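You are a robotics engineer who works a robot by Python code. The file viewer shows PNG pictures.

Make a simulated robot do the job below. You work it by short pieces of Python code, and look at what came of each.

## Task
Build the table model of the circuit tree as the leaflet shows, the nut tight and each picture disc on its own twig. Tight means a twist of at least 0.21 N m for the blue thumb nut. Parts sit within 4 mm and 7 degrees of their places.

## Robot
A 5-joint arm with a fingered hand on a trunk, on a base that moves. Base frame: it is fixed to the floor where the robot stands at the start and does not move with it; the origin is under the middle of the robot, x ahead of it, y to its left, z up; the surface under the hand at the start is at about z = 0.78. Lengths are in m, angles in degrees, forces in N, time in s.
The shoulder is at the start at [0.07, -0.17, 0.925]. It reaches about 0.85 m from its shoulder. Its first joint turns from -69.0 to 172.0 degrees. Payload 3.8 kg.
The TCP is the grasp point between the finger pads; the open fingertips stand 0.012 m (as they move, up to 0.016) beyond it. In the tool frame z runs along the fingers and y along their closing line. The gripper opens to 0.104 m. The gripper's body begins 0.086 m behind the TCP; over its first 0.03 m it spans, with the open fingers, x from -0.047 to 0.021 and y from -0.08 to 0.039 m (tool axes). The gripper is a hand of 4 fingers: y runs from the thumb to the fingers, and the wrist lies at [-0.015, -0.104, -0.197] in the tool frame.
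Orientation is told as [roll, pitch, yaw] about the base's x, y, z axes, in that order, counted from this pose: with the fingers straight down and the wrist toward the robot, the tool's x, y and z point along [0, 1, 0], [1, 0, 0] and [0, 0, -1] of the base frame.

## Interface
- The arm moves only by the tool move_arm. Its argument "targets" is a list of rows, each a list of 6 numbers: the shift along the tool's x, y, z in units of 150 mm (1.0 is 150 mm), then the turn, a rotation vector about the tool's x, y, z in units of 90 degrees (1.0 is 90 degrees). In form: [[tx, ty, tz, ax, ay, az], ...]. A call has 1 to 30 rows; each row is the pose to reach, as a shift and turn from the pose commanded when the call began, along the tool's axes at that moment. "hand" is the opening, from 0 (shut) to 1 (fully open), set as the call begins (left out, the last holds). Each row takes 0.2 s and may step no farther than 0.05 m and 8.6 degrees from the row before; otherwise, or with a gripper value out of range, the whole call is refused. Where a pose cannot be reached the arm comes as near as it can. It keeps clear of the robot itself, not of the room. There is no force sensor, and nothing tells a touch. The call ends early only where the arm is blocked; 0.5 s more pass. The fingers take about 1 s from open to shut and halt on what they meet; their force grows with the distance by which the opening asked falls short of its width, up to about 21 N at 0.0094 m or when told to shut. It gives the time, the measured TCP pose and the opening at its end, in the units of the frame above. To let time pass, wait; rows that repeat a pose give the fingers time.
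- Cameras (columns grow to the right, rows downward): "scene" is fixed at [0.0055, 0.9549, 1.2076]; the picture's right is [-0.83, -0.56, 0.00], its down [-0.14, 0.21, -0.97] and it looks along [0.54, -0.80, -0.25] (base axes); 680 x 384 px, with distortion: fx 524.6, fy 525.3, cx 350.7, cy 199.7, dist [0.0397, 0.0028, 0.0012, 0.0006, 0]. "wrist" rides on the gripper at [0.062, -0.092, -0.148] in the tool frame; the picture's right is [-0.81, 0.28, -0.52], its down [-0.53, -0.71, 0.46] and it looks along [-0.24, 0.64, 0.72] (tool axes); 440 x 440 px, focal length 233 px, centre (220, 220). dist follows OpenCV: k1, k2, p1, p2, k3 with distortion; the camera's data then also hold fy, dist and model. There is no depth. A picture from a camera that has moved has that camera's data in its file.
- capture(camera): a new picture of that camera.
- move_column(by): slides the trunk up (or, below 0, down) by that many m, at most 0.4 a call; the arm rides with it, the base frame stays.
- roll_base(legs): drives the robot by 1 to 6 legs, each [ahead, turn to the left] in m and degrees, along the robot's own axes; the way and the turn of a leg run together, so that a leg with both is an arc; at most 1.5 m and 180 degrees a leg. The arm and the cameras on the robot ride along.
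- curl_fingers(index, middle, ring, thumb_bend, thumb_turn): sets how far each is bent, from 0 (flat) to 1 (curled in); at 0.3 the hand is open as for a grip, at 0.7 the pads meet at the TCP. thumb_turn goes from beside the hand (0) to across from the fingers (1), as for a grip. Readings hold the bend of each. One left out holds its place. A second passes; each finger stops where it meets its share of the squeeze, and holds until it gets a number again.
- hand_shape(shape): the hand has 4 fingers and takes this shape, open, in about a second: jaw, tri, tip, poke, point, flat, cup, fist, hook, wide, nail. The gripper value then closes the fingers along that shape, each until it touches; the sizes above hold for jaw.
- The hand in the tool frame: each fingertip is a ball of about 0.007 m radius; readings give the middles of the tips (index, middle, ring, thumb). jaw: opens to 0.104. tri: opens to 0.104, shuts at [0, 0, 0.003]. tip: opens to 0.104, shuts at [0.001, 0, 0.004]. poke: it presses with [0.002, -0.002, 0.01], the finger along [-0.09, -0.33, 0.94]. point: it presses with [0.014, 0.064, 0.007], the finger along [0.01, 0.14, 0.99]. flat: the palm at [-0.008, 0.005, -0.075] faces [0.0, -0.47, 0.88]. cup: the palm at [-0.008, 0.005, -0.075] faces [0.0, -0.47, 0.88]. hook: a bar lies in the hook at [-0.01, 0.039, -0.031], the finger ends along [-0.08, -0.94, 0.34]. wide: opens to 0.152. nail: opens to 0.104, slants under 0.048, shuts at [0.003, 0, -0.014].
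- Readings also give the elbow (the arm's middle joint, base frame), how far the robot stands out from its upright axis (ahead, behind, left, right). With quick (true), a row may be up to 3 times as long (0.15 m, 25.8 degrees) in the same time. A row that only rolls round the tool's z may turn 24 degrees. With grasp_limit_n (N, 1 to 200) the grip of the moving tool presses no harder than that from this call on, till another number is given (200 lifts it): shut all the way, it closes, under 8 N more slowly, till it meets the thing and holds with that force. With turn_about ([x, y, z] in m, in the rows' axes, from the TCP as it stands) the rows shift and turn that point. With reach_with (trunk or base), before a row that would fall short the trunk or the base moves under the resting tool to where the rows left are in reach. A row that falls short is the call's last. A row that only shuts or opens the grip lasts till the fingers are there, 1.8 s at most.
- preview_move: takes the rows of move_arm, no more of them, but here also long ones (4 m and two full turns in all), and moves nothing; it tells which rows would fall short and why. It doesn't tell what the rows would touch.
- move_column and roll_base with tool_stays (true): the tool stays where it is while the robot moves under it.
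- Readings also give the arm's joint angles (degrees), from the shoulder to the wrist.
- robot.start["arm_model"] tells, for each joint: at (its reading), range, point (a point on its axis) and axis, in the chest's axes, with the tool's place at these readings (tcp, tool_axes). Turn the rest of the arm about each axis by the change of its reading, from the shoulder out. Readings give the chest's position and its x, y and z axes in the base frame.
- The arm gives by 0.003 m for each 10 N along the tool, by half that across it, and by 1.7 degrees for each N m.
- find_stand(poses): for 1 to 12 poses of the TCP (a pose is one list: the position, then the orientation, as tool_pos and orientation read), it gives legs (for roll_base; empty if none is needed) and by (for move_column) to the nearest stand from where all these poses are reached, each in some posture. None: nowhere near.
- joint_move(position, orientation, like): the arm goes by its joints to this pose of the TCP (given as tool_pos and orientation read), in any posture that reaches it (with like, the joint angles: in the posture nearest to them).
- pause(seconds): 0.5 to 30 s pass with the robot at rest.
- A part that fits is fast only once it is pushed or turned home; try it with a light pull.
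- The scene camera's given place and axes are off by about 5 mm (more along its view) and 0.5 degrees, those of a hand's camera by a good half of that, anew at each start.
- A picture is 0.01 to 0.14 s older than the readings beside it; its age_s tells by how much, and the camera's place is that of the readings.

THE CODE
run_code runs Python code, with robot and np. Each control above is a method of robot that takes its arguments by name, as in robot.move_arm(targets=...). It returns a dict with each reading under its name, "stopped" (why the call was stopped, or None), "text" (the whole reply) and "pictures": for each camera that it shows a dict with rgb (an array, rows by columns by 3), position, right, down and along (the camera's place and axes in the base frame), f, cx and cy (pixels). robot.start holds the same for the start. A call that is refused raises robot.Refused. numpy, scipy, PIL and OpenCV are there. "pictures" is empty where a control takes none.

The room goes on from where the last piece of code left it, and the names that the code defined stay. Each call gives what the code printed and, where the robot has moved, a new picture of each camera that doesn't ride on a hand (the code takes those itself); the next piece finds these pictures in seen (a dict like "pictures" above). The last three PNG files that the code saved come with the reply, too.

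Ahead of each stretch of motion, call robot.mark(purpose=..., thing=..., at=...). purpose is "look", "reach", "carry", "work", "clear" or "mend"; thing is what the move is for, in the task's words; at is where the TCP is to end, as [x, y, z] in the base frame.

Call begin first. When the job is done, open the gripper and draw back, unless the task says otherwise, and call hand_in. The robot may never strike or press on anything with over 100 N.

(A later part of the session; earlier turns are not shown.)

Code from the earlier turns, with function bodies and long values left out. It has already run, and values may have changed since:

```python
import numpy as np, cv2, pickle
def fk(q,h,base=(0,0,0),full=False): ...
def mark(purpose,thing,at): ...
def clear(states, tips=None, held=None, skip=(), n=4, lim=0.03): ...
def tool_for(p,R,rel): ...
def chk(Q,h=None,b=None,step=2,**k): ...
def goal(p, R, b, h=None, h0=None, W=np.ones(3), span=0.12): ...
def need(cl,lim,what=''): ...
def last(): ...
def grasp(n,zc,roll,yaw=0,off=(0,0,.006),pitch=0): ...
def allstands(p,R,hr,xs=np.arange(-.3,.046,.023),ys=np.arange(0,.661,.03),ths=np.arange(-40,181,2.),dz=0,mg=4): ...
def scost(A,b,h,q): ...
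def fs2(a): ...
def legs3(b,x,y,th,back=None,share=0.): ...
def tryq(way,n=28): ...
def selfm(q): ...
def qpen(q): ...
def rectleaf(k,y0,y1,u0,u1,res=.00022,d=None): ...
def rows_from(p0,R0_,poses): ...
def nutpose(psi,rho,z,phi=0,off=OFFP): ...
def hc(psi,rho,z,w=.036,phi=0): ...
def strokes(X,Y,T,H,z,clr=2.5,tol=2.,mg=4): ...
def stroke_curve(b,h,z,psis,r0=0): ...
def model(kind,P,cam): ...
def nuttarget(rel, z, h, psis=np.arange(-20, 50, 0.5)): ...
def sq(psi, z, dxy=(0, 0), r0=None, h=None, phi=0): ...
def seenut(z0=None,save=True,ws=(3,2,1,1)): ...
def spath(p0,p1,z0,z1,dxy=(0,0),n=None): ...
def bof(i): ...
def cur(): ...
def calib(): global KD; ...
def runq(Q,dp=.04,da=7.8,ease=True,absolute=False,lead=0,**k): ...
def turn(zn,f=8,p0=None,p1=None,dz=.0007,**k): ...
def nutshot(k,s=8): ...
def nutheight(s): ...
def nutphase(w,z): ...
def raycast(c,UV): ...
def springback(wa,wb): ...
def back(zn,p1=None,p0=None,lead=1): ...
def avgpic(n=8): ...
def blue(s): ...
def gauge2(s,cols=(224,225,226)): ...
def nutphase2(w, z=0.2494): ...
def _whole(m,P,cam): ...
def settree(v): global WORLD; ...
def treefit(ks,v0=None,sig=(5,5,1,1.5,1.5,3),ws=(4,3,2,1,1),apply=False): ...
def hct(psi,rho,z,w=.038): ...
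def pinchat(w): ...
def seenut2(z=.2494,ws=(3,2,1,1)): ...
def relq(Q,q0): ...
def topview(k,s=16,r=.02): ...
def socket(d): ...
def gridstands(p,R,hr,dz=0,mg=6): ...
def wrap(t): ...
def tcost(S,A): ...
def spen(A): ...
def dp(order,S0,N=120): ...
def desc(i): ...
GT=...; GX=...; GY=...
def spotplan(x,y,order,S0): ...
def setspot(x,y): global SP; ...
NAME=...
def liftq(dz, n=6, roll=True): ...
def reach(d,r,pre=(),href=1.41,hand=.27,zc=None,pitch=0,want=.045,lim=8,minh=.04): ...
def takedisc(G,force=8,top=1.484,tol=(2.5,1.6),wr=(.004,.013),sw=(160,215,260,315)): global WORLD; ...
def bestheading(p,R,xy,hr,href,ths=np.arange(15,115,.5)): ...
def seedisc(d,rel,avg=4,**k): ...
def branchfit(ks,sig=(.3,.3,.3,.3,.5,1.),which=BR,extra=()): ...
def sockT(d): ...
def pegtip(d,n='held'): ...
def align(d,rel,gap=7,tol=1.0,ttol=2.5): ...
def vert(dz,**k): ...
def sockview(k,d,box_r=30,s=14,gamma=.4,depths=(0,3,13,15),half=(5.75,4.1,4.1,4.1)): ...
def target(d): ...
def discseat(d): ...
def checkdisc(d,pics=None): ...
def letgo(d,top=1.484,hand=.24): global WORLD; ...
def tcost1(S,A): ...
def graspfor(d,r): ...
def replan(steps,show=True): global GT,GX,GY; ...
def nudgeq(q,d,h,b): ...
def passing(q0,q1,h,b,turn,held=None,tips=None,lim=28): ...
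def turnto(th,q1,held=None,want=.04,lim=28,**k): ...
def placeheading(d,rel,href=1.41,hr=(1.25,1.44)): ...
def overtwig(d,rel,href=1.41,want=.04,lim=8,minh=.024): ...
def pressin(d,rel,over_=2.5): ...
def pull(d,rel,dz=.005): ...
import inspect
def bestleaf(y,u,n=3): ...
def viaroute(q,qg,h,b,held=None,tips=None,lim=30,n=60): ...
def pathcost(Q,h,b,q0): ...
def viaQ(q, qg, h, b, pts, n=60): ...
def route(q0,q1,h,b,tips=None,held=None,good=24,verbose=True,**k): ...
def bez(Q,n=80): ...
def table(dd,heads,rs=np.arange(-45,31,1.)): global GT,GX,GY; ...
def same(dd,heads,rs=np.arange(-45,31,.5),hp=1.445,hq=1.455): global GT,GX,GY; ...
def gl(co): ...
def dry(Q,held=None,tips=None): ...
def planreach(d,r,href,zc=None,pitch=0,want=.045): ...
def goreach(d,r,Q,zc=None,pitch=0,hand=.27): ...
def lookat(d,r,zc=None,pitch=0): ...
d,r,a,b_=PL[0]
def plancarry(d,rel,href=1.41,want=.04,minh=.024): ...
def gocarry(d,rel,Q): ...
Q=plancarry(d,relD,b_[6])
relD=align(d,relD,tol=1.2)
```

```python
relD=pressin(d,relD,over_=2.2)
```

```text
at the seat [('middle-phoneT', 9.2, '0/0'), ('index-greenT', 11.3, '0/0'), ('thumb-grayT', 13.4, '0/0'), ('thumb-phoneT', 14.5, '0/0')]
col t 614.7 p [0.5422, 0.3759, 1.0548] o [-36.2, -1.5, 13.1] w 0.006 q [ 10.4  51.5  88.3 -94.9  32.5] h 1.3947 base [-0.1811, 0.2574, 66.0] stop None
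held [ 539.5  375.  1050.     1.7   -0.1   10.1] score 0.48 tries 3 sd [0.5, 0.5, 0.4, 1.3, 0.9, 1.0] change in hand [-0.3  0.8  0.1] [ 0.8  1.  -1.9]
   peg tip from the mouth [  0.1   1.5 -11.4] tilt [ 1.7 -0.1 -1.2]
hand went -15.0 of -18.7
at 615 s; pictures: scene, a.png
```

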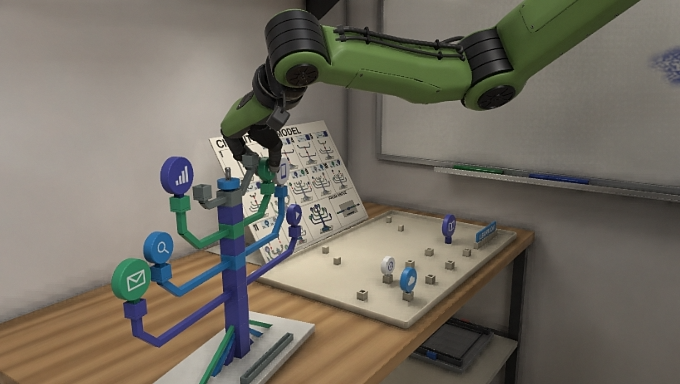

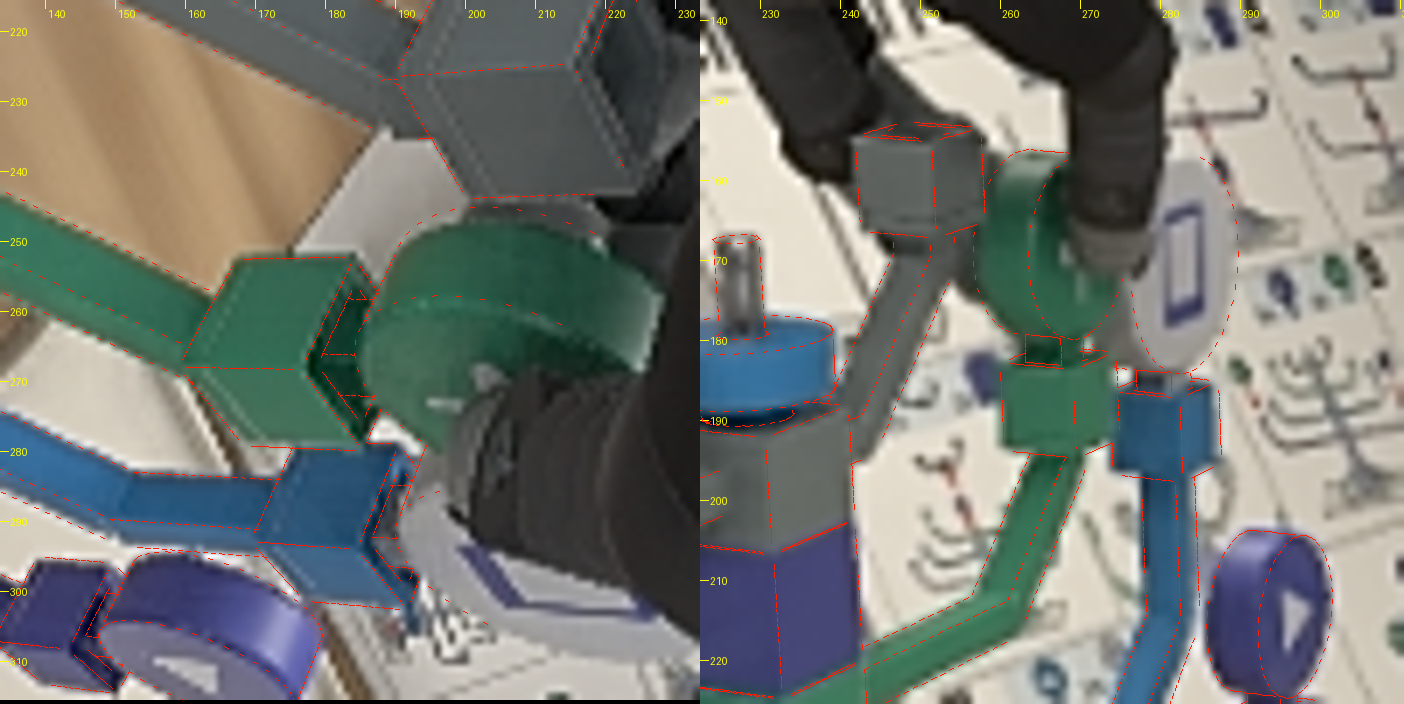

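```python
letgo(d)
```

```text
arm t 616.2 p [0.5426, 0.373, 1.0517] o [-36.2, -1.2, 13.1] w 0.0252 q [ 10.3  51.4  88.2 -94.8  32.6] h 1.3948 base [-0.1811, 0.2574, 66.0] stop None
   tips [[0.0085, 0.0187, 0.0038], [-0.0076, 0.0195, 0.0041], [0.0001, -0.0209, 0.003]]
 [('thumb-personT', 4.3), ('index-personT', 9.2), ('middle-personT', 10.3)]
col t 617.8 p [0.542, 0.3742, 1.1406] o [-36.2, -1.2, 13.1] w 0.0246 q [ 10.2  51.4  88.3 -94.9  32.6] h 1.4827 base [-0.1811, 0.2574, 66.0] stop None
person off its place by [ 0.4 -0.2  0.5] mm [-0.1 -0.5  0.5] deg
at 618 s; pictures: scene, a.png
```

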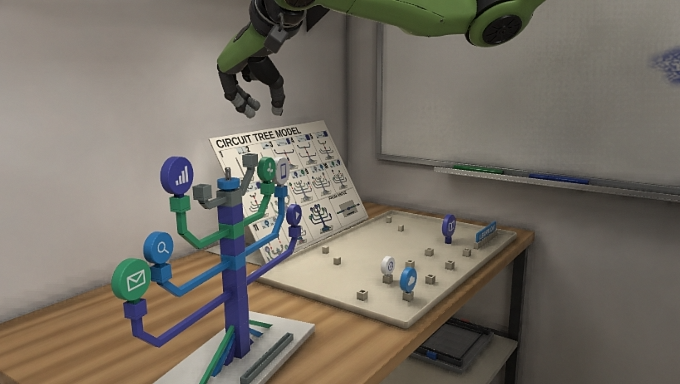

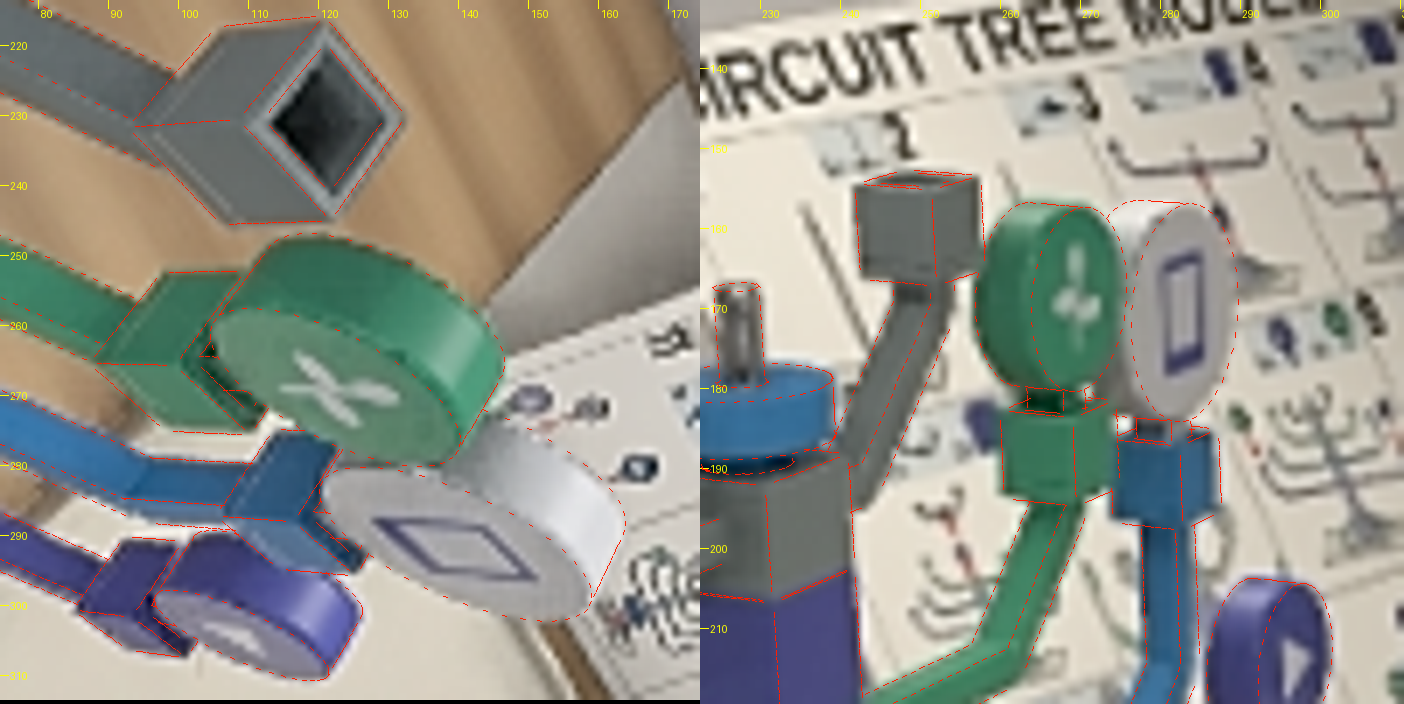

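```python
src_=inspect.getsource(replan).replace("np.arange(-35,31,2.)","np.arange(-35,31,1.)").replace("out[:120]","out[:400]")
exec(src_)
PL=replan([['clock','cloud'],['sign','book']])
PL2=replan([['cloud'],['clock'],['sign','book']])
```

```text
25.4
  clock    5 66) h1.41 q[-43, 55, 62, -13, 111] -> 48) h1.41 q[38, 18, 78, -83, 32]
  cloud   -9 48) h1.41 q[-20, 40, 87, -54, 65] -> 48) h1.41 q[35, 28, 87, -93, 24]
  book     2 48) h1.31 q[-52, 70, 41, 21, 110] -> 43) h1.39 q[42, 17, 82, -90, 25]
  sign    -9 43) h1.40 q[-31, 52, 39, 7, 76] -> 84) h1.40 q[-10, 44, 68, -56, 79]
25.8
  cloud  -31 66) h1.39 q[-33, 48, 88, -74, 77] -> 66) h1.42 q[19, 48, 89, -101, 30]
  clock    5 66) h1.41 q[-43, 55, 62, -13, 111] -> 48) h1.41 q[38, 18, 78, -83, 32]
  book     2 48) h1.31 q[-52, 70, 41, 21, 110] -> 43) h1.39 q[42, 17, 82, -90, 25]
  sign    -9 43) h1.40 q[-31, 52, 39, 7, 76] -> 84) h1.40 q[-10, 44, 68, -56, 79]
at 618 s; pictures: none, as the robot has not moved
```

```python
q,h,b=cur()
def opts(dd,hp,hq,rs,hr=(1.385,1.44),hpr=(1.25,1.435)):
    global GX,GY,GT
    out=[]
    for r_ in rs:
        pg,Rg,rel=graspfor(dd,r_); pp_,Rp_=tool_for(*target(dd),rel)
        GX,GY=np.array([b[0]]),np.array([b[1]]); GT=np.array([hq*1.]); B_=gridstands(pp_,Rp_,hr)
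        if not len(B_): continue
        GT=np.array([hp*1.]); A_=gridstands(pg,Rg,hpr)
        if len(A_): out.append((r_,A_[0],B_[0]))
    if out: r_,a_,b2=out[len(out)//2]; print('  %-6s %.0f->%.0f n%d r %.2f pick'%(dd,hp,hq,len(out),r_),fs2(a_)[15:],'place',fs2(b2)[15:])
    return out
for t_ in (42,44,45,46,47,48,50,52,54,56):
    print(t_)
    opts('clock',b[2],t_,np.arange(-8,16,.25)); opts('cloud',t_,t_,np.arange(-20,0,.25)); opts('book',t_,t_,np.arange(-14,8,.25))
```

```text
42
44
  clock  66->44 n2 r 8.50 pick  h1.43 q[-37, 50, 53, -5, 107] place  h1.43 q[39, 13, 74, -77, 31]
  cloud  44->44 n2 r -5.00 pick  h1.43 q[-15, 35, 81, -47, 59] place  h1.42 q[36, 23, 84, -89, 23]
45
  clock  66->45 n3 r 7.50 pick  h1.43 q[-39, 51, 55, -7, 107] place  h1.41 q[39, 15, 77, -81, 31]
  cloud  45->45 n3 r -6.00 pick  h1.42 q[-16, 36, 83, -49, 60] place  h1.42 q[36, 24, 85, -90, 23]
  book   45->45 n3 r 0.50 pick  h1.30 q[-54, 74, 47, 16, 112] place  h1.42 q[38, 19, 81, -87, 26]
46
  clock  66->46 n3 r 6.75 pick  h1.42 q[-40, 52, 57, -9, 108] place  h1.42 q[38, 16, 77, -80, 31]
  cloud  46->46 n3 r -7.00 pick  h1.42 q[-17, 38, 85, -51, 62] place  h1.42 q[35, 25, 85, -91, 23]
  book   46->46 n2 r -0.25 pick  h1.30 q[-54, 73, 46, 16, 111] place  h1.43 q[37, 20, 81, -86, 27]
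47
  clock  66->47 n2 r 6.00 pick  h1.42 q[-41, 53, 59, -10, 109] place  h1.43 q[38, 17, 77, -80, 32]
  cloud  47->47 n3 r -8.00 pick  h1.41 q[-19, 39, 86, -52, 63] place  h1.41 q[35, 27, 86, -92, 24]
  book   47->47 n3 r -1.25 pick  h1.31 q[-53, 71, 46, 15, 110] place  h1.42 q[37, 22, 82, -88, 27]
48
  clock  66->48 n3 r 5.00 pick  h1.41 q[-44, 55, 62, -13, 111] place  h1.42 q[38, 18, 78, -82, 32]
  cloud  48->48 n3 r -9.00 pick  h1.41 q[-20, 40, 87, -54, 65] place  h1.41 q[34, 28, 86, -93, 24]
  book   48->48 n3 r -2.25 pick  h1.31 q[-54, 70, 45, 14, 109] place  h1.42 q[37, 23, 83, -89, 27]
50
  clock  66->50 n3 r 3.25 pick  h1.40 q[-47, 58, 67, -17, 114] place  h1.42 q[37, 20, 79, -84, 33]
  cloud  50->50 n3 r -11.00 pick  h1.40 q[-22, 42, 89, -56, 68] place  h1.42 q[33, 30, 87, -93, 25]
  book   50->50 n4 r -4.00 pick  h1.32 q[-54, 69, 44, 13, 108] place  h1.43 q[35, 25, 83, -89, 28]
52
  clock  66->52 n4 r 1.50 pick  h1.39 q[-52, 61, 71, -20, 118] place  h1.42 q[35, 22, 79, -84, 34]
  cloud  52->52 n4 r -13.00 pick  h1.40 q[-24, 44, 90, -58, 70] place  h1.43 q[31, 32, 87, -93, 26]
  book   52->52 n4 r -6.00 pick  h1.33 q[-54, 66, 42, 12, 107] place  h1.43 q[34, 27, 84, -90, 29]
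54
  clock  66->54 n4 r -0.50 pick  h1.37 q[-57, 66, 76, -24, 124] place  h1.42 q[35, 25, 80, -86, 34]
  cloud  54->54 n4 r -15.25 pick  h1.40 q[-26, 45, 90, -61, 72] place  h1.42 q[29, 35, 87, -94, 27]
  book   54->54 n3 r -8.25 pick  h1.33 q[-53, 65, 41, 11, 105] place  h1.42 q[33, 30, 85, -93, 29]
56
  cloud  56->56 n5 r -17.75 pick  h1.39 q[-28, 46, 91, -63, 74] place  h1.42 q[28, 37, 88, -96, 27]
  book   56->56 n4 r -10.25 pick  h1.34 q[-53, 63, 40, 9, 104] place  h1.42 q[31, 32, 85, -92, 30]
at 618 s; pictures: none, as the robot has not moved
```

```python
d='clock'; r=3.25; Q=planreach(d,r,1.40)
```

```text
goal [-48.7  58.9  67.9 -17.2 115.9] 1.395 margin 17 tilt left 0.0 way down 0.088
[('palm-phoneT', 51.7, '29/60'), ('thumb-phoneT', 52.0, '25/60'), ('index-phoneT', 53.1, '14/60'), ('index-grayT', 59.9, '0/60')] margin [17.0, 75.0, 55.0, 21.0, 56.0] jump 1.6
   [  9.  52.  88. -94.  33.] [0.546 0.366 1.139]
   [ -2.  57.  88. -89.  41.] [0.56  0.313 1.124]
   [-10.  60.  87. -83.  51.] [0.568 0.28  1.1  ]
   [-18.  61.  85. -75.  62.] [0.571 0.254 1.068]
   [-24.  62.  82. -65.  73.] [0.568 0.23  1.033]
   [-30.  62.  79. -55.  84.] [0.56  0.204 0.999]
   [-36.  61.  76. -45.  93.] [0.544 0.177 0.968]
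   [-42.  61.  72. -34. 103.] [0.523 0.15  0.942]
   [-47.  60.  69. -22. 112.] [0.494 0.124 0.922]
   [-49.  59.  68. -17. 116.] [0.479 0.114 0.914]
at 618 s; pictures: none, as the robot has not moved
```

```python
G=goreach(d,r,Q)
```

```text
[('palm-phoneT', 51.7, '29/60'), ('thumb-phoneT', 52.0, '25/60'), ('index-phoneT', 53.1, '14/60'), ('index-grayT', 59.9, '0/60')]
arm t 620.4 p [0.477, 0.1137, 0.9151] o [3.5, 0.2, -2.3] w 0.0275 q [-49.2  59.3  68.4 -17.3 116.6] h 1.4827 base [-0.1811, 0.2574, 66.0] stop None
clock0 [476.8 111.8 819.2   0.    0.   -1.9] pic [ 0.03 -0.58 -0.32  0.02 -0.02 -0.03]
to go [  1.2  -1.1 -90.4] [-0.2 -0.1  0.4] width 0.0275
at 620 s; pictures: scene, a.png
```

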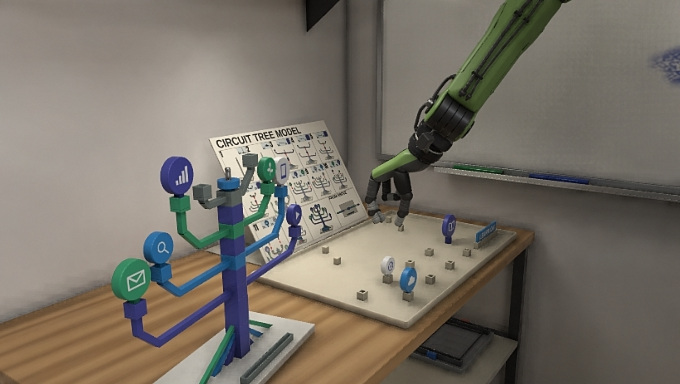

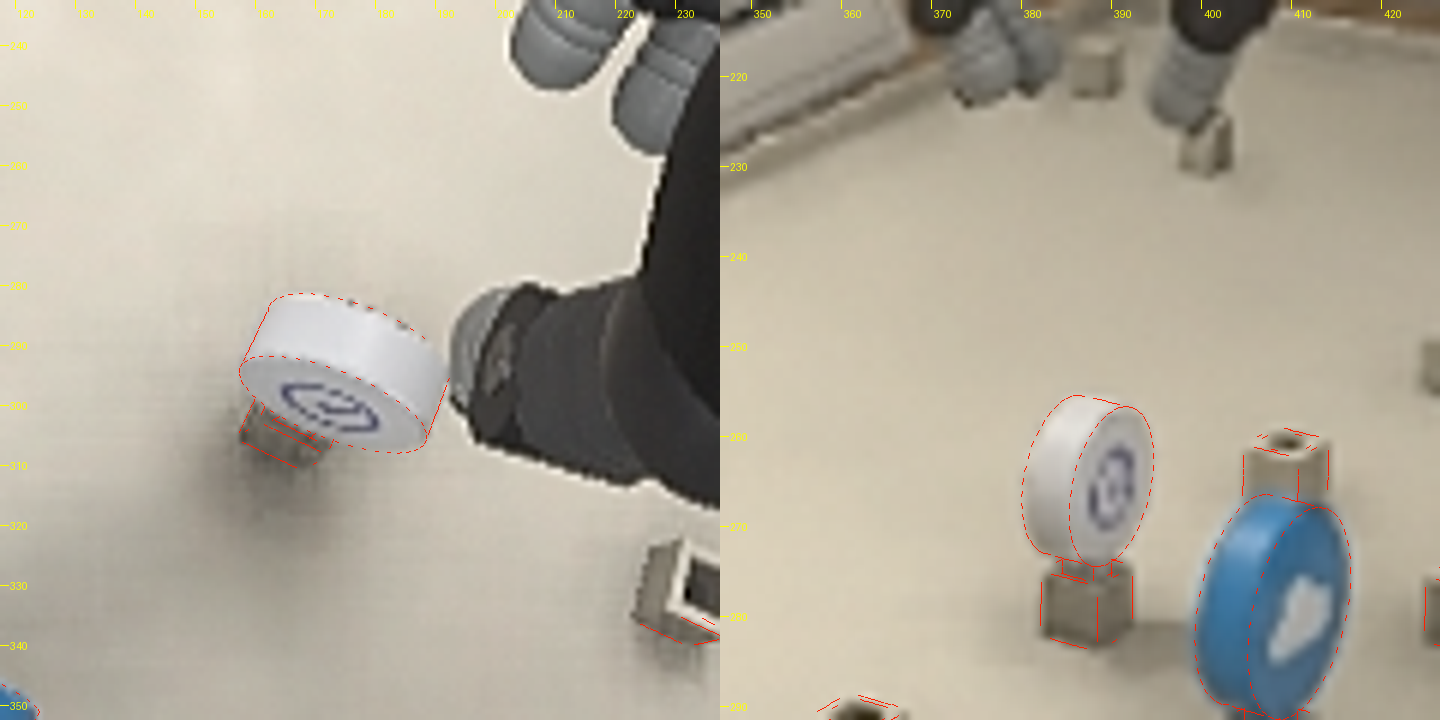

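```python
relD=takedisc(G)
```

```text
off along x 1.0, along closing 1.2, down 90.4 [-0.2 -0.1  0.4]
 [('middle-h_clock', 18.8), ('index-h_clock', 19.9), ('thumb-h_clock', 21.2)]
col t 622.0 p [0.4776, 0.1135, 0.8258] o [3.3, 0.2, -2.2] w 0.0275 q [-49.1  59.3  68.4 -17.4 116.4] h 1.3923 base [-0.1811, 0.2574, 66.0] stop None
clock0 [476.7 112.3 819.2   0.    0.   -1. ] pic [-0.31 -0.65 -0.36  0.03 -0.1  -0.09]
left [-0.  -0.6 -0.3]
arm t 623.7 p [0.4774, 0.1141, 0.8249] o [3.3, 0.2, -2.2] w 0.0085 q [-49.   59.2  68.3 -17.4 116.3] h 1.3924 base [-0.1811, 0.2574, 66.0] stop None
   tips [[0.0088, 0.0089, 0.0037], [-0.0085, 0.0114, 0.003], [-0.0001, -0.012, 0.0031]]
col t 625.3 p [0.4768, 0.1133, 0.9156] o [3.5, 0.1, -2.3] w 0.0085 q [-48.7  58.9  68.1 -17.2 115.9] h 1.4845 base [-0.1811, 0.2574, 66.0] stop None
   tips 0.0085 [[0.0088, 0.0089, 0.0037], [-0.0085, 0.0114, 0.003], [-0.0001, -0.012, 0.0031]]
held [474.7 113.  911.9   0.   -1.6   1.2] score 0.72 tries 1 sd [0.3, 0.2, 0.4, 0.6, 0.5, 1.0] change in hand [ 0.7 -1.  -2.2] [ 0.1 -1.5  2.2]
at 625 s; pictures: scene, b.png, a.png
```

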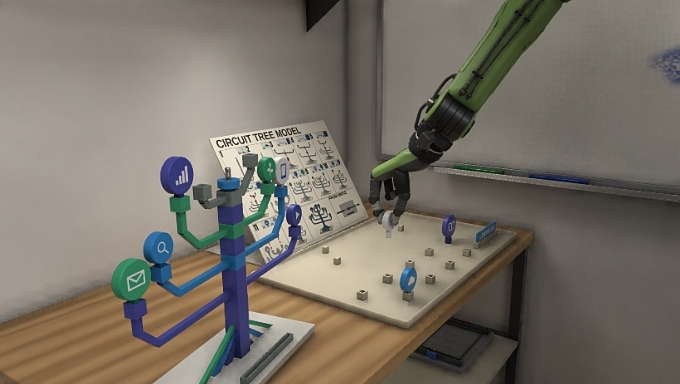

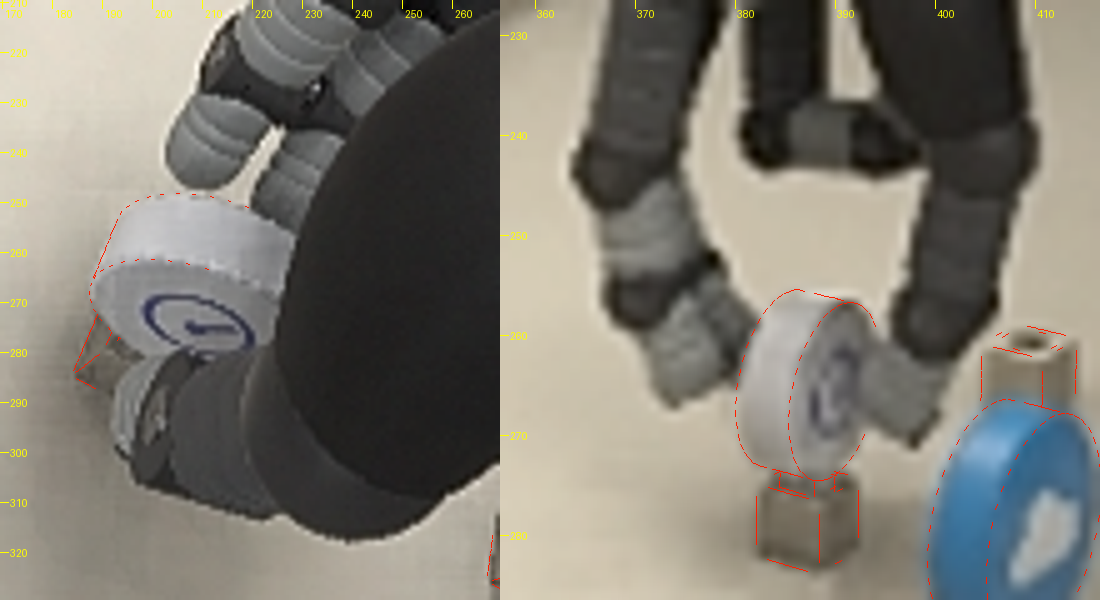

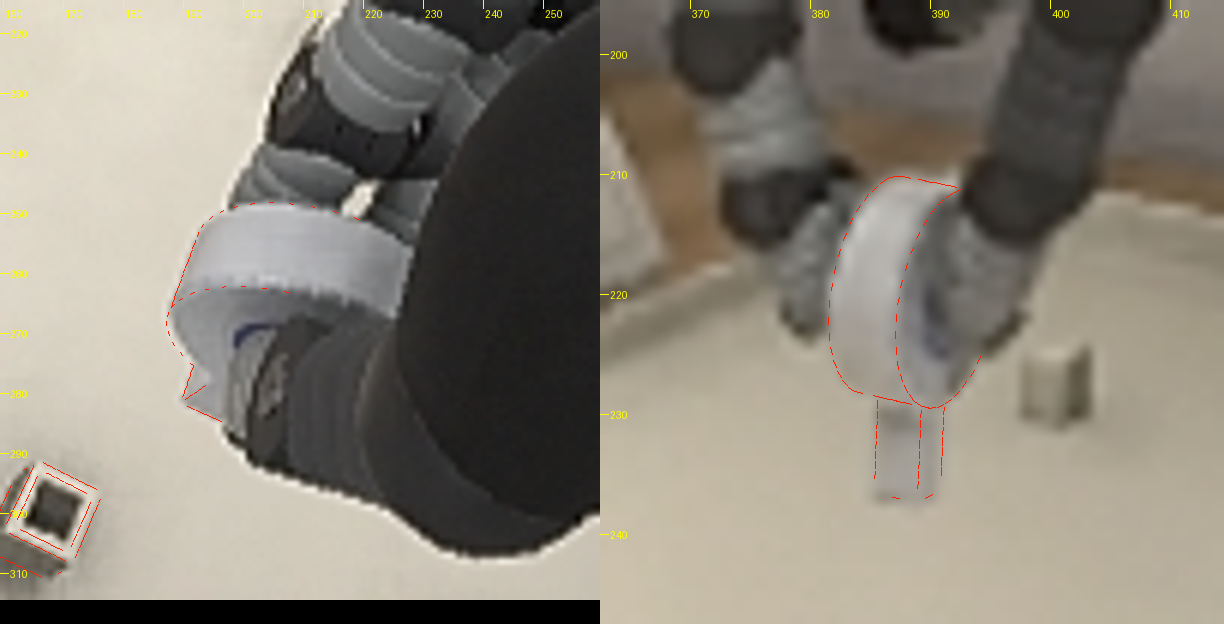

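```python
a=placeheading(d,relD,1.41)
mark('carry',NAME[d],tool_for(*target(d),relD)[0]); turnto(a[5],a[7:],held=('d_'+d,)+relD,lim=20); Q=plancarry(d,relD,a[6])
```

```text
place from (-0.18 0.26 51) h1.41 q[38, 22, 78, -87, 36]
passing u 0.0 dz 0.00 dr 0.00 [-49.  59.  68. -17. 116.] []
roll t 626.8 p [0.4191, -0.0455, 0.917] o [3.2, 0.2, -16.5] w 0.0085 q [-48.9  59.1  68.4 -17.5 116. ] h 1.4843 base [-0.1852, 0.2595, 51.8] stop None
goal [ 38.2  22.   77.9 -86.5  35.9] 1.408 margin 29 self 37 tilt left 0.0 way down 0.076
[('held-chartT', 35.3, '59/60'), ('index-grayT', 37.7, '45/60'), ('held-grayT', 39.5, '50/60'), ('held-stand', 40.4, '53/60')] margin [18.0, 45.0, 42.0, 24.0, 57.0] jump 3.1
   [-48.  59.  70. -19. 115.] [ 0.424 -0.034  0.916]
   [-40.  56.  77. -31. 106.] [0.441 0.033 0.919]
   [-33.  54.  84. -43.  97.] [0.454 0.095 0.933]
   [-26.  51.  90. -54.  88.] [0.461 0.158 0.957]
   [-17.  47.  96. -65.  78.] [0.463 0.222 0.989]
   [ -7.  42. 101. -76.  69.] [0.463 0.287 1.029]
   [  4.  36. 102. -85.  59.] [0.466 0.354 1.073]
   [ 17.  30.  98. -90.  50.] [0.476 0.422 1.116]
   [ 32.  24.  86. -89.  40.] [0.5   0.495 1.151]
   [ 38.  22.  78. -86.  36.] [0.515 0.525 1.159]
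down [('index-chartT', 7.2, '5/5'), ('thumb-chartT', 12.3, '5/5'), ('index-grayT', 15.7, '5/5'), ('middle-grayT', 15.8, '5/5')]
at 627 s; pictures: scene
```

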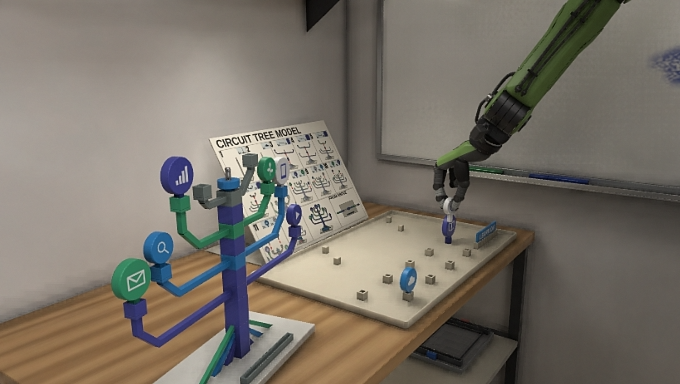

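```python
relD=gocarry(d,relD,Q)
```

```text
[('held-chartT', 35.3, '59/60'), ('index-grayT', 37.7, '45/60'), ('held-grayT', 39.5, '50/60'), ('held-stand', 40.4, '53/60')]
arm t 630.8 p [0.5142, 0.5262, 1.1592] o [3.4, 1.4, 7.7] w 0.0087 q [ 38.1  22.   77.9 -86.2  35.9] h 1.4861 base [-0.1852, 0.2595, 51.8] stop None
held [ 512.1  525.6 1154.5   -1.     0.8   10.3] score 0.64 tries 1 sd [0.2, 0.1, 0.2, 0.5, 0.5, 0.8] change in hand [0.1 0.2 0.2] [-1.1  0.9 -0.5]
   peg tip from the mouth [ 0.8  0.6 63.7] tilt [-1.   0.8 -1. ]
at 631 s; pictures: scene, a.png
```

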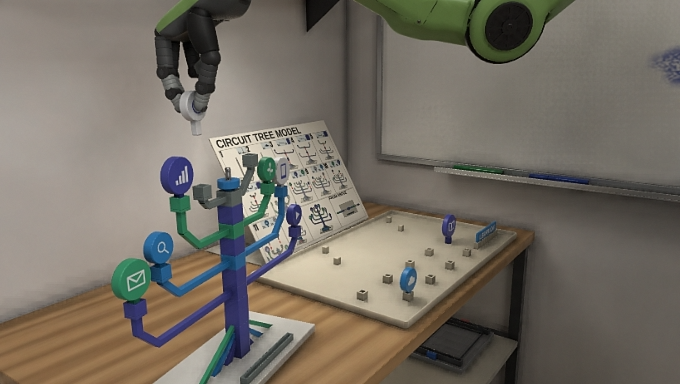

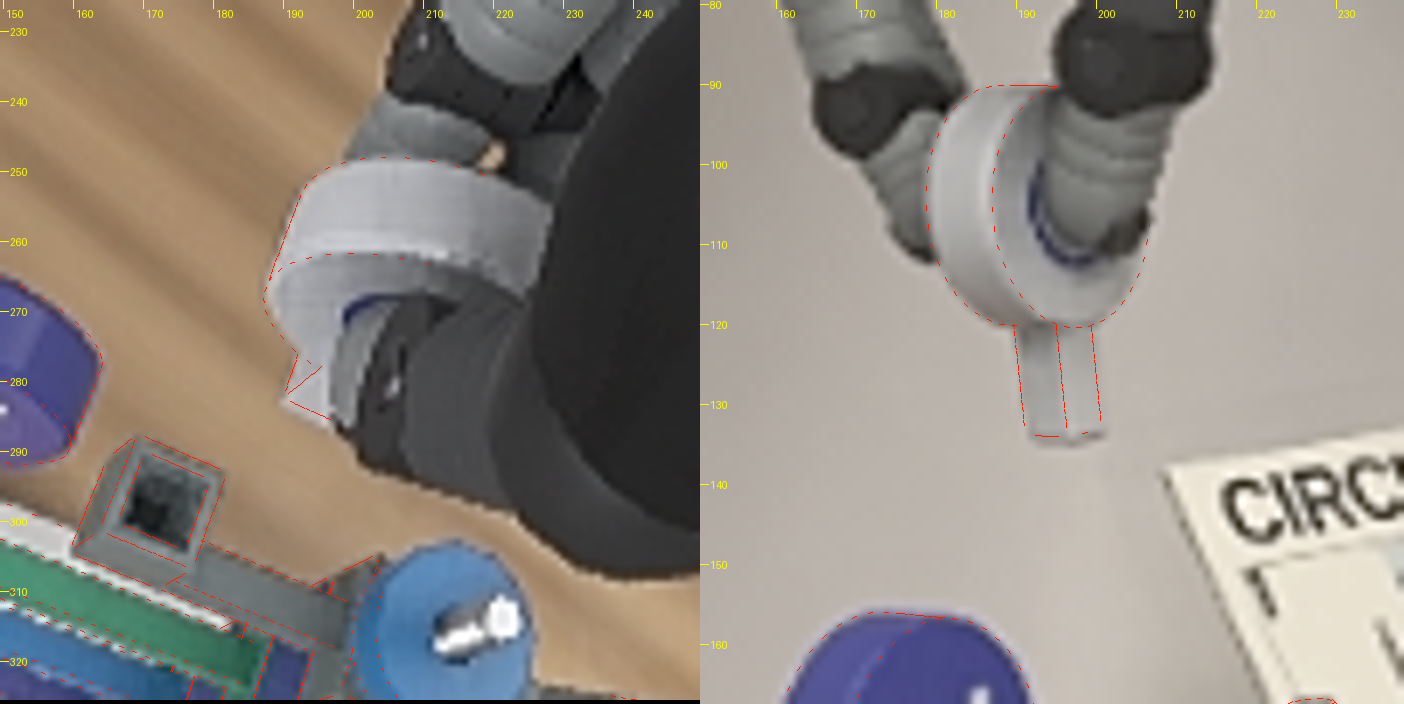

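```python
relD=align(d,relD,tol=1.2)
```

```text
col t 632.0 p [0.5132, 0.5257, 1.1032] o [3.2, 1.4, 7.8] w 0.0086 q [ 38.2  22.   77.9 -86.4  35.8] h 1.4283 base [-0.1852, 0.2595, 51.8] stop None
held [ 511.5  525.6 1098.5    0.5    2.1   10.2] score 0.67 tries 1 sd [0.3, 0.2, 0.2, 0.5, 0.5, 0.8] change in hand [-0.1 -0.4 -0.2] [ 1.5  1.2 -0.1]
   peg tip from the mouth [-0.6  1.6  7.6] tilt [ 0.5  2.1 -1.2]
   correct [-0.6  1.6  7.6] [ 0.5  2.1 -1.2] left [0.5 0.4 0.4]
arm t 633.4 p [0.5129, 0.5236, 1.0988] o [3.3, 0.0, 8.8] w 0.0086 q [ 36.5  22.3  79.6 -84.9  35.7] h 1.4284 base [-0.1852, 0.2595, 51.8] stop None
held [ 511.7  522.8 1094.6    1.1    0.8   11.1] score 0.69 tries 1 sd [0.3, 0.2, 0.2, 0.5, 0.5, 0.9] change in hand [-0.3  0.2  0.2] [ 0.6  0.4 -0. ]
   peg tip from the mouth [-0.1 -0.9  3.8] tilt [ 1.1  0.8 -0.3]
at 633 s; pictures: scene, a.png
```

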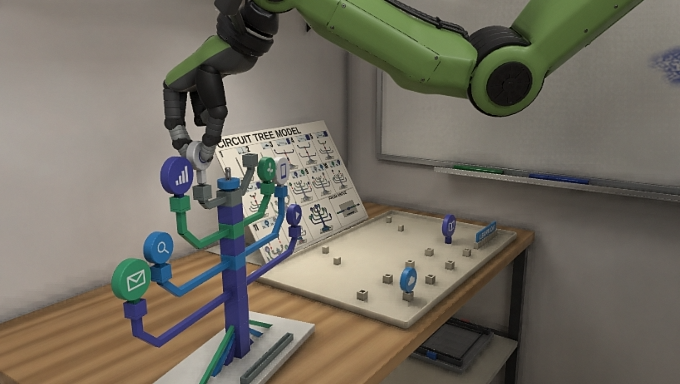

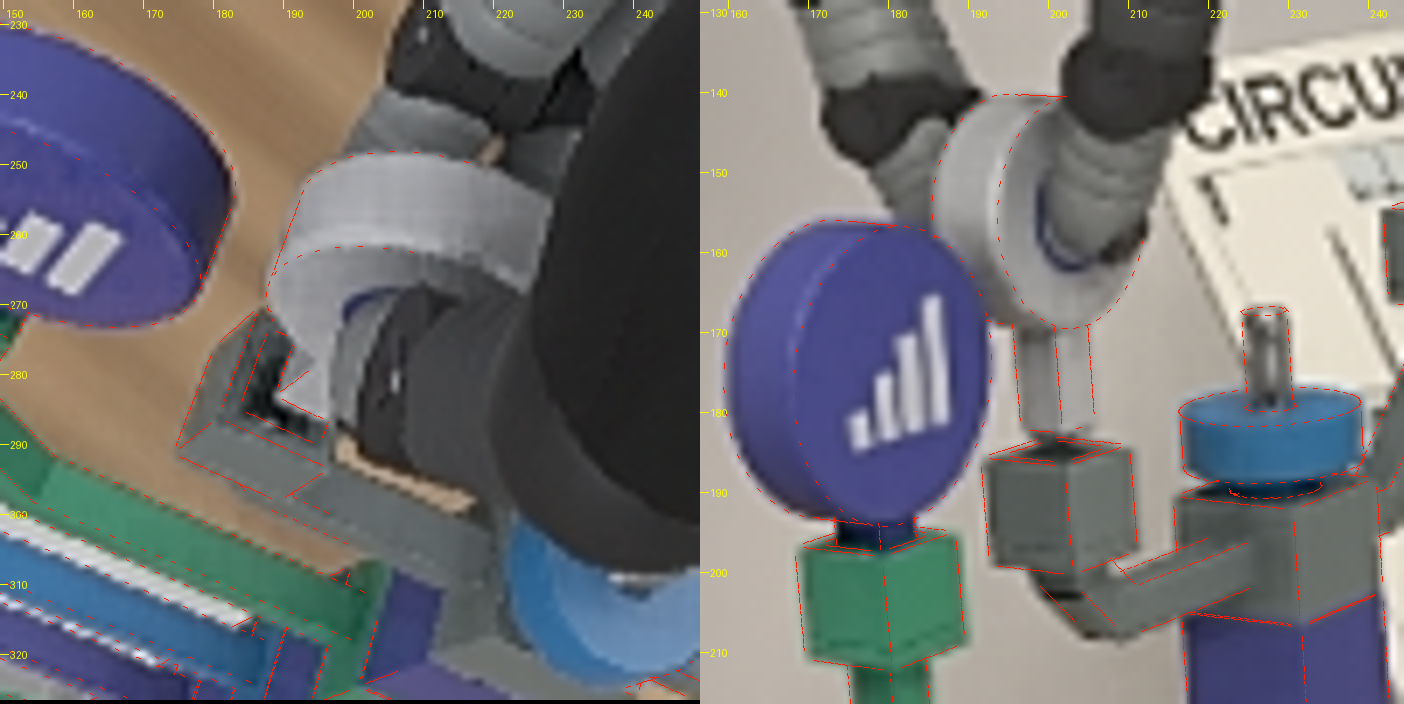

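```python
relD=pressin(d,relD,over_=2.2)
```

```text
at the seat [('index-chartT', 9.8, '0/0'), ('thumb-chartT', 13.7, '0/0'), ('middle-grayT', 16.2, '0/0'), ('index-grayT', 17.0, '0/0')]
col t 634.2 p [0.5128, 0.5225, 1.0826] o [3.4, -0.3, 8.7] w 0.0086 q [ 36.4  22.3  79.8 -84.9  35.8] h 1.4105 base [-0.1852, 0.2595, 51.8] stop None
held [ 511.   523.3 1078.2    0.5   -1.3   10.9] score 0.61 tries 1 sd [0.3, 0.2, 0.3, 1.0, 0.6, 0.9] change in hand [ 0.5  0.1 -0.3] [-0.6 -1.9 -0.1]
   peg tip from the mouth [  0.5  -0.6 -12.7] tilt [ 0.5 -1.3 -0.4]
hand went -16.7 of -19.0
at 634 s; pictures: scene, a.png
```

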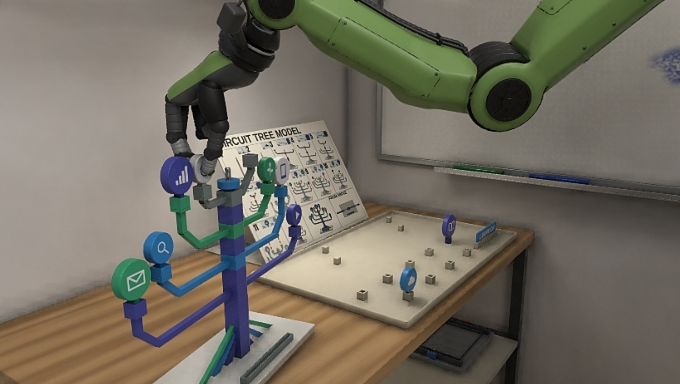

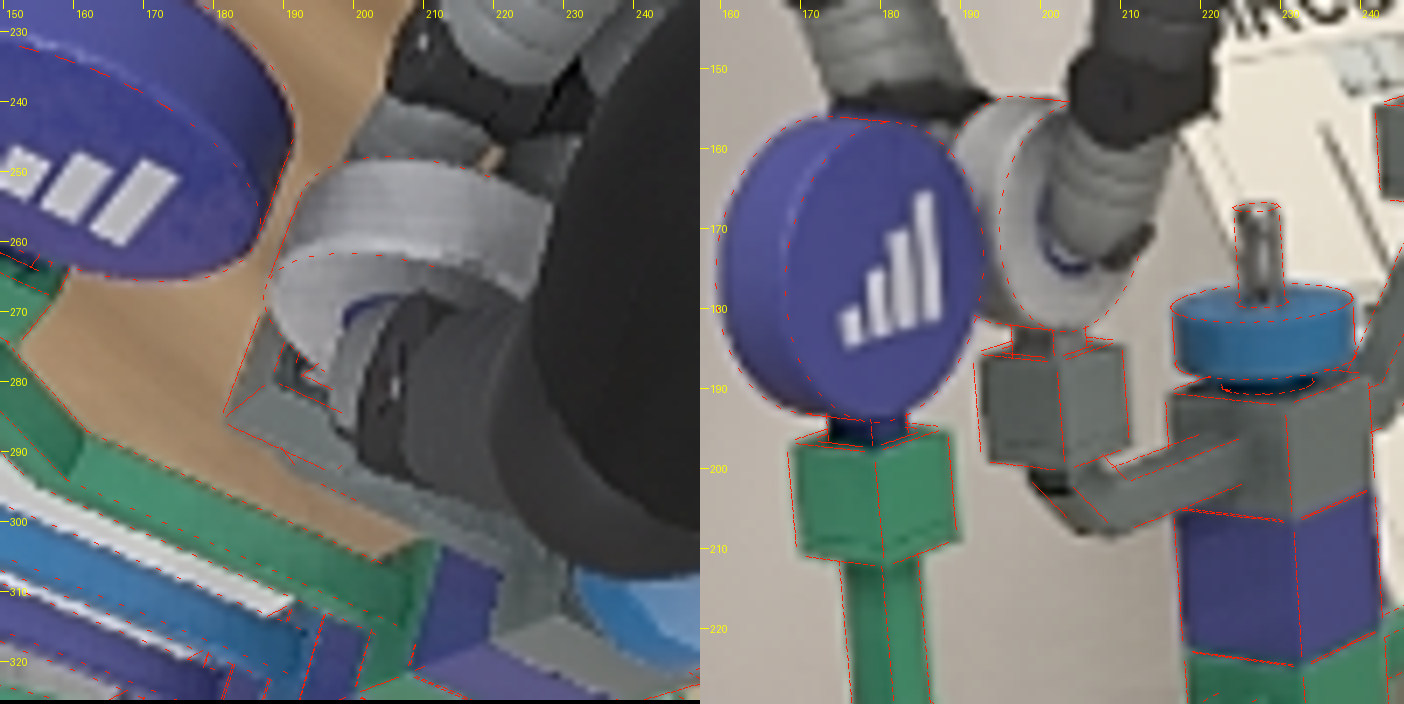

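```python
letgo(d)
q,h,b=cur(); o_=opts('cloud',b[2],b[2],np.arange(-20,0,.25)); d='cloud'; r,a,b_=o_[len(o_)//2]; Q=planreach(d,r,a[6])
```

```text
arm t 635.5 p [0.5125, 0.5221, 1.0808] o [3.3, -0.1, 8.7] w 0.0241 q [ 36.3  22.3  79.6 -84.8  35.8] h 1.4088 base [-0.1852, 0.2595, 51.8] stop None
   tips [[0.0084, 0.02, 0.0045], [-0.0094, 0.0191, 0.0038], [0.0005, -0.0201, 0.0033]]
 [('thumb-clockT', 4.9), ('middle-clockT', 7.9), ('index-clockT', 9.5)]
col t 637.0 p [0.5132, 0.523, 1.1543] o [3.3, -0.1, 8.6] w 0.0243 q [ 36.3  22.3  79.5 -84.7  35.8] h 1.4848 base [-0.1852, 0.2595, 51.8] stop None
clock off its place by [-0.4  0.1  0.6] mm [-0.   0.7  0.6] deg
  cloud  52->52 n4 r -12.50 pick  h1.40 q[-24, 43, 90, -58, 69] place  h1.42 q[31, 32, 87, -93, 26]
goal [-23.4  43.   89.1 -57.9  69.1] 1.401 margin 39 tilt left 0.0 way down 0.084
[('middle-grayT', 44.9, '22/60'), ('index-grayT', 47.1, '23/60'), ('index-clockT', 51.6, '9/60'), ('index-stand', 53.0, '15/60')] margin [43.0, 46.0, 38.0, 28.0, 103.0] jump 2.4
   [ 35.  23.  82. -86.  36.] [0.513 0.514 1.156]
   [ 24.  27.  96. -87.  40.] [0.488 0.471 1.146]
   [ 13.  29. 103. -83.  44.] [0.459 0.443 1.115]
   [  4.  30. 106. -78.  48.] [0.435 0.416 1.076]
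   [ -3.  32. 106. -73.  52.] [0.419 0.382 1.036]
   [ -9.  35. 104. -69.  56.] [0.412 0.339 1.001]
   [-13.  38. 100. -67.  59.] [0.415 0.287 0.973]
   [-17.  41.  96. -65.  63.] [0.42  0.233 0.951]
   [-21.  43.  91. -61.  67.] [0.418 0.181 0.928]
   [-23.  43.  89. -58.  69.] [0.41  0.16  0.914]
at 637 s; pictures: scene, a.png
```

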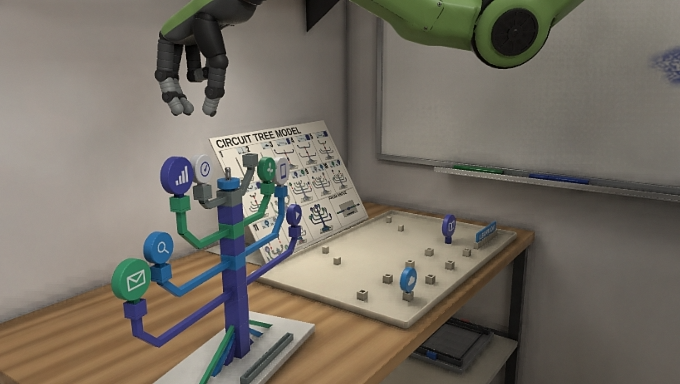

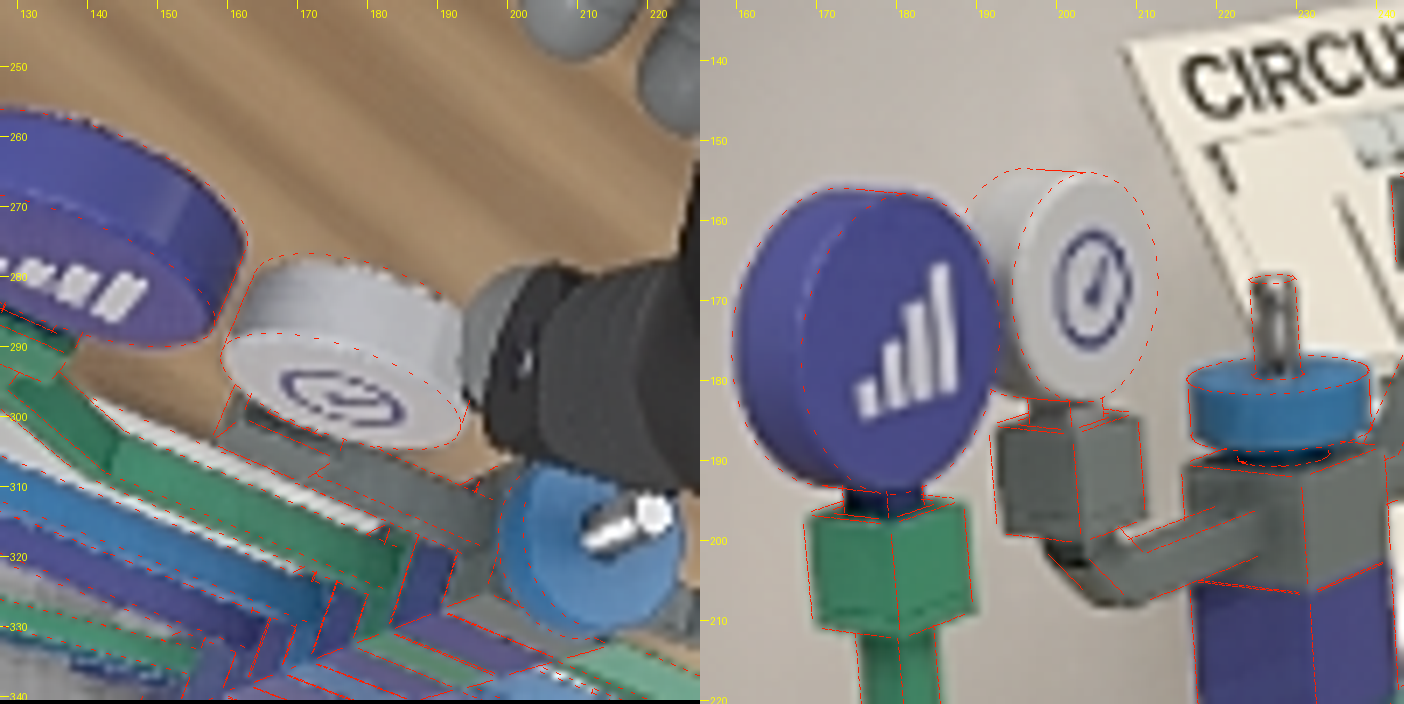

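```python
G=goreach(d,r,Q)
```

```text
[('middle-grayT', 44.9, '22/60'), ('index-grayT', 47.1, '23/60'), ('index-clockT', 51.6, '9/60'), ('index-stand', 53.0, '15/60')]
arm t 640.2 p [0.4086, 0.1589, 0.9138] o [-12.6, 0.0, -1.2] w 0.0269 q [-23.3  43.   89.  -57.9  69. ] h 1.4848 base [-0.1852, 0.2595, 51.8] stop None
cloud0 [407.  159.  823.5   0.    0.   -0.5] pic [ 0.27  0.26 -0.31 -0.02  0.   -0.04]
to go [ -0.9   0.6 -84.5] [0.1 0.1 0.6] width 0.0269
at 640 s; pictures: scene, a.png
```

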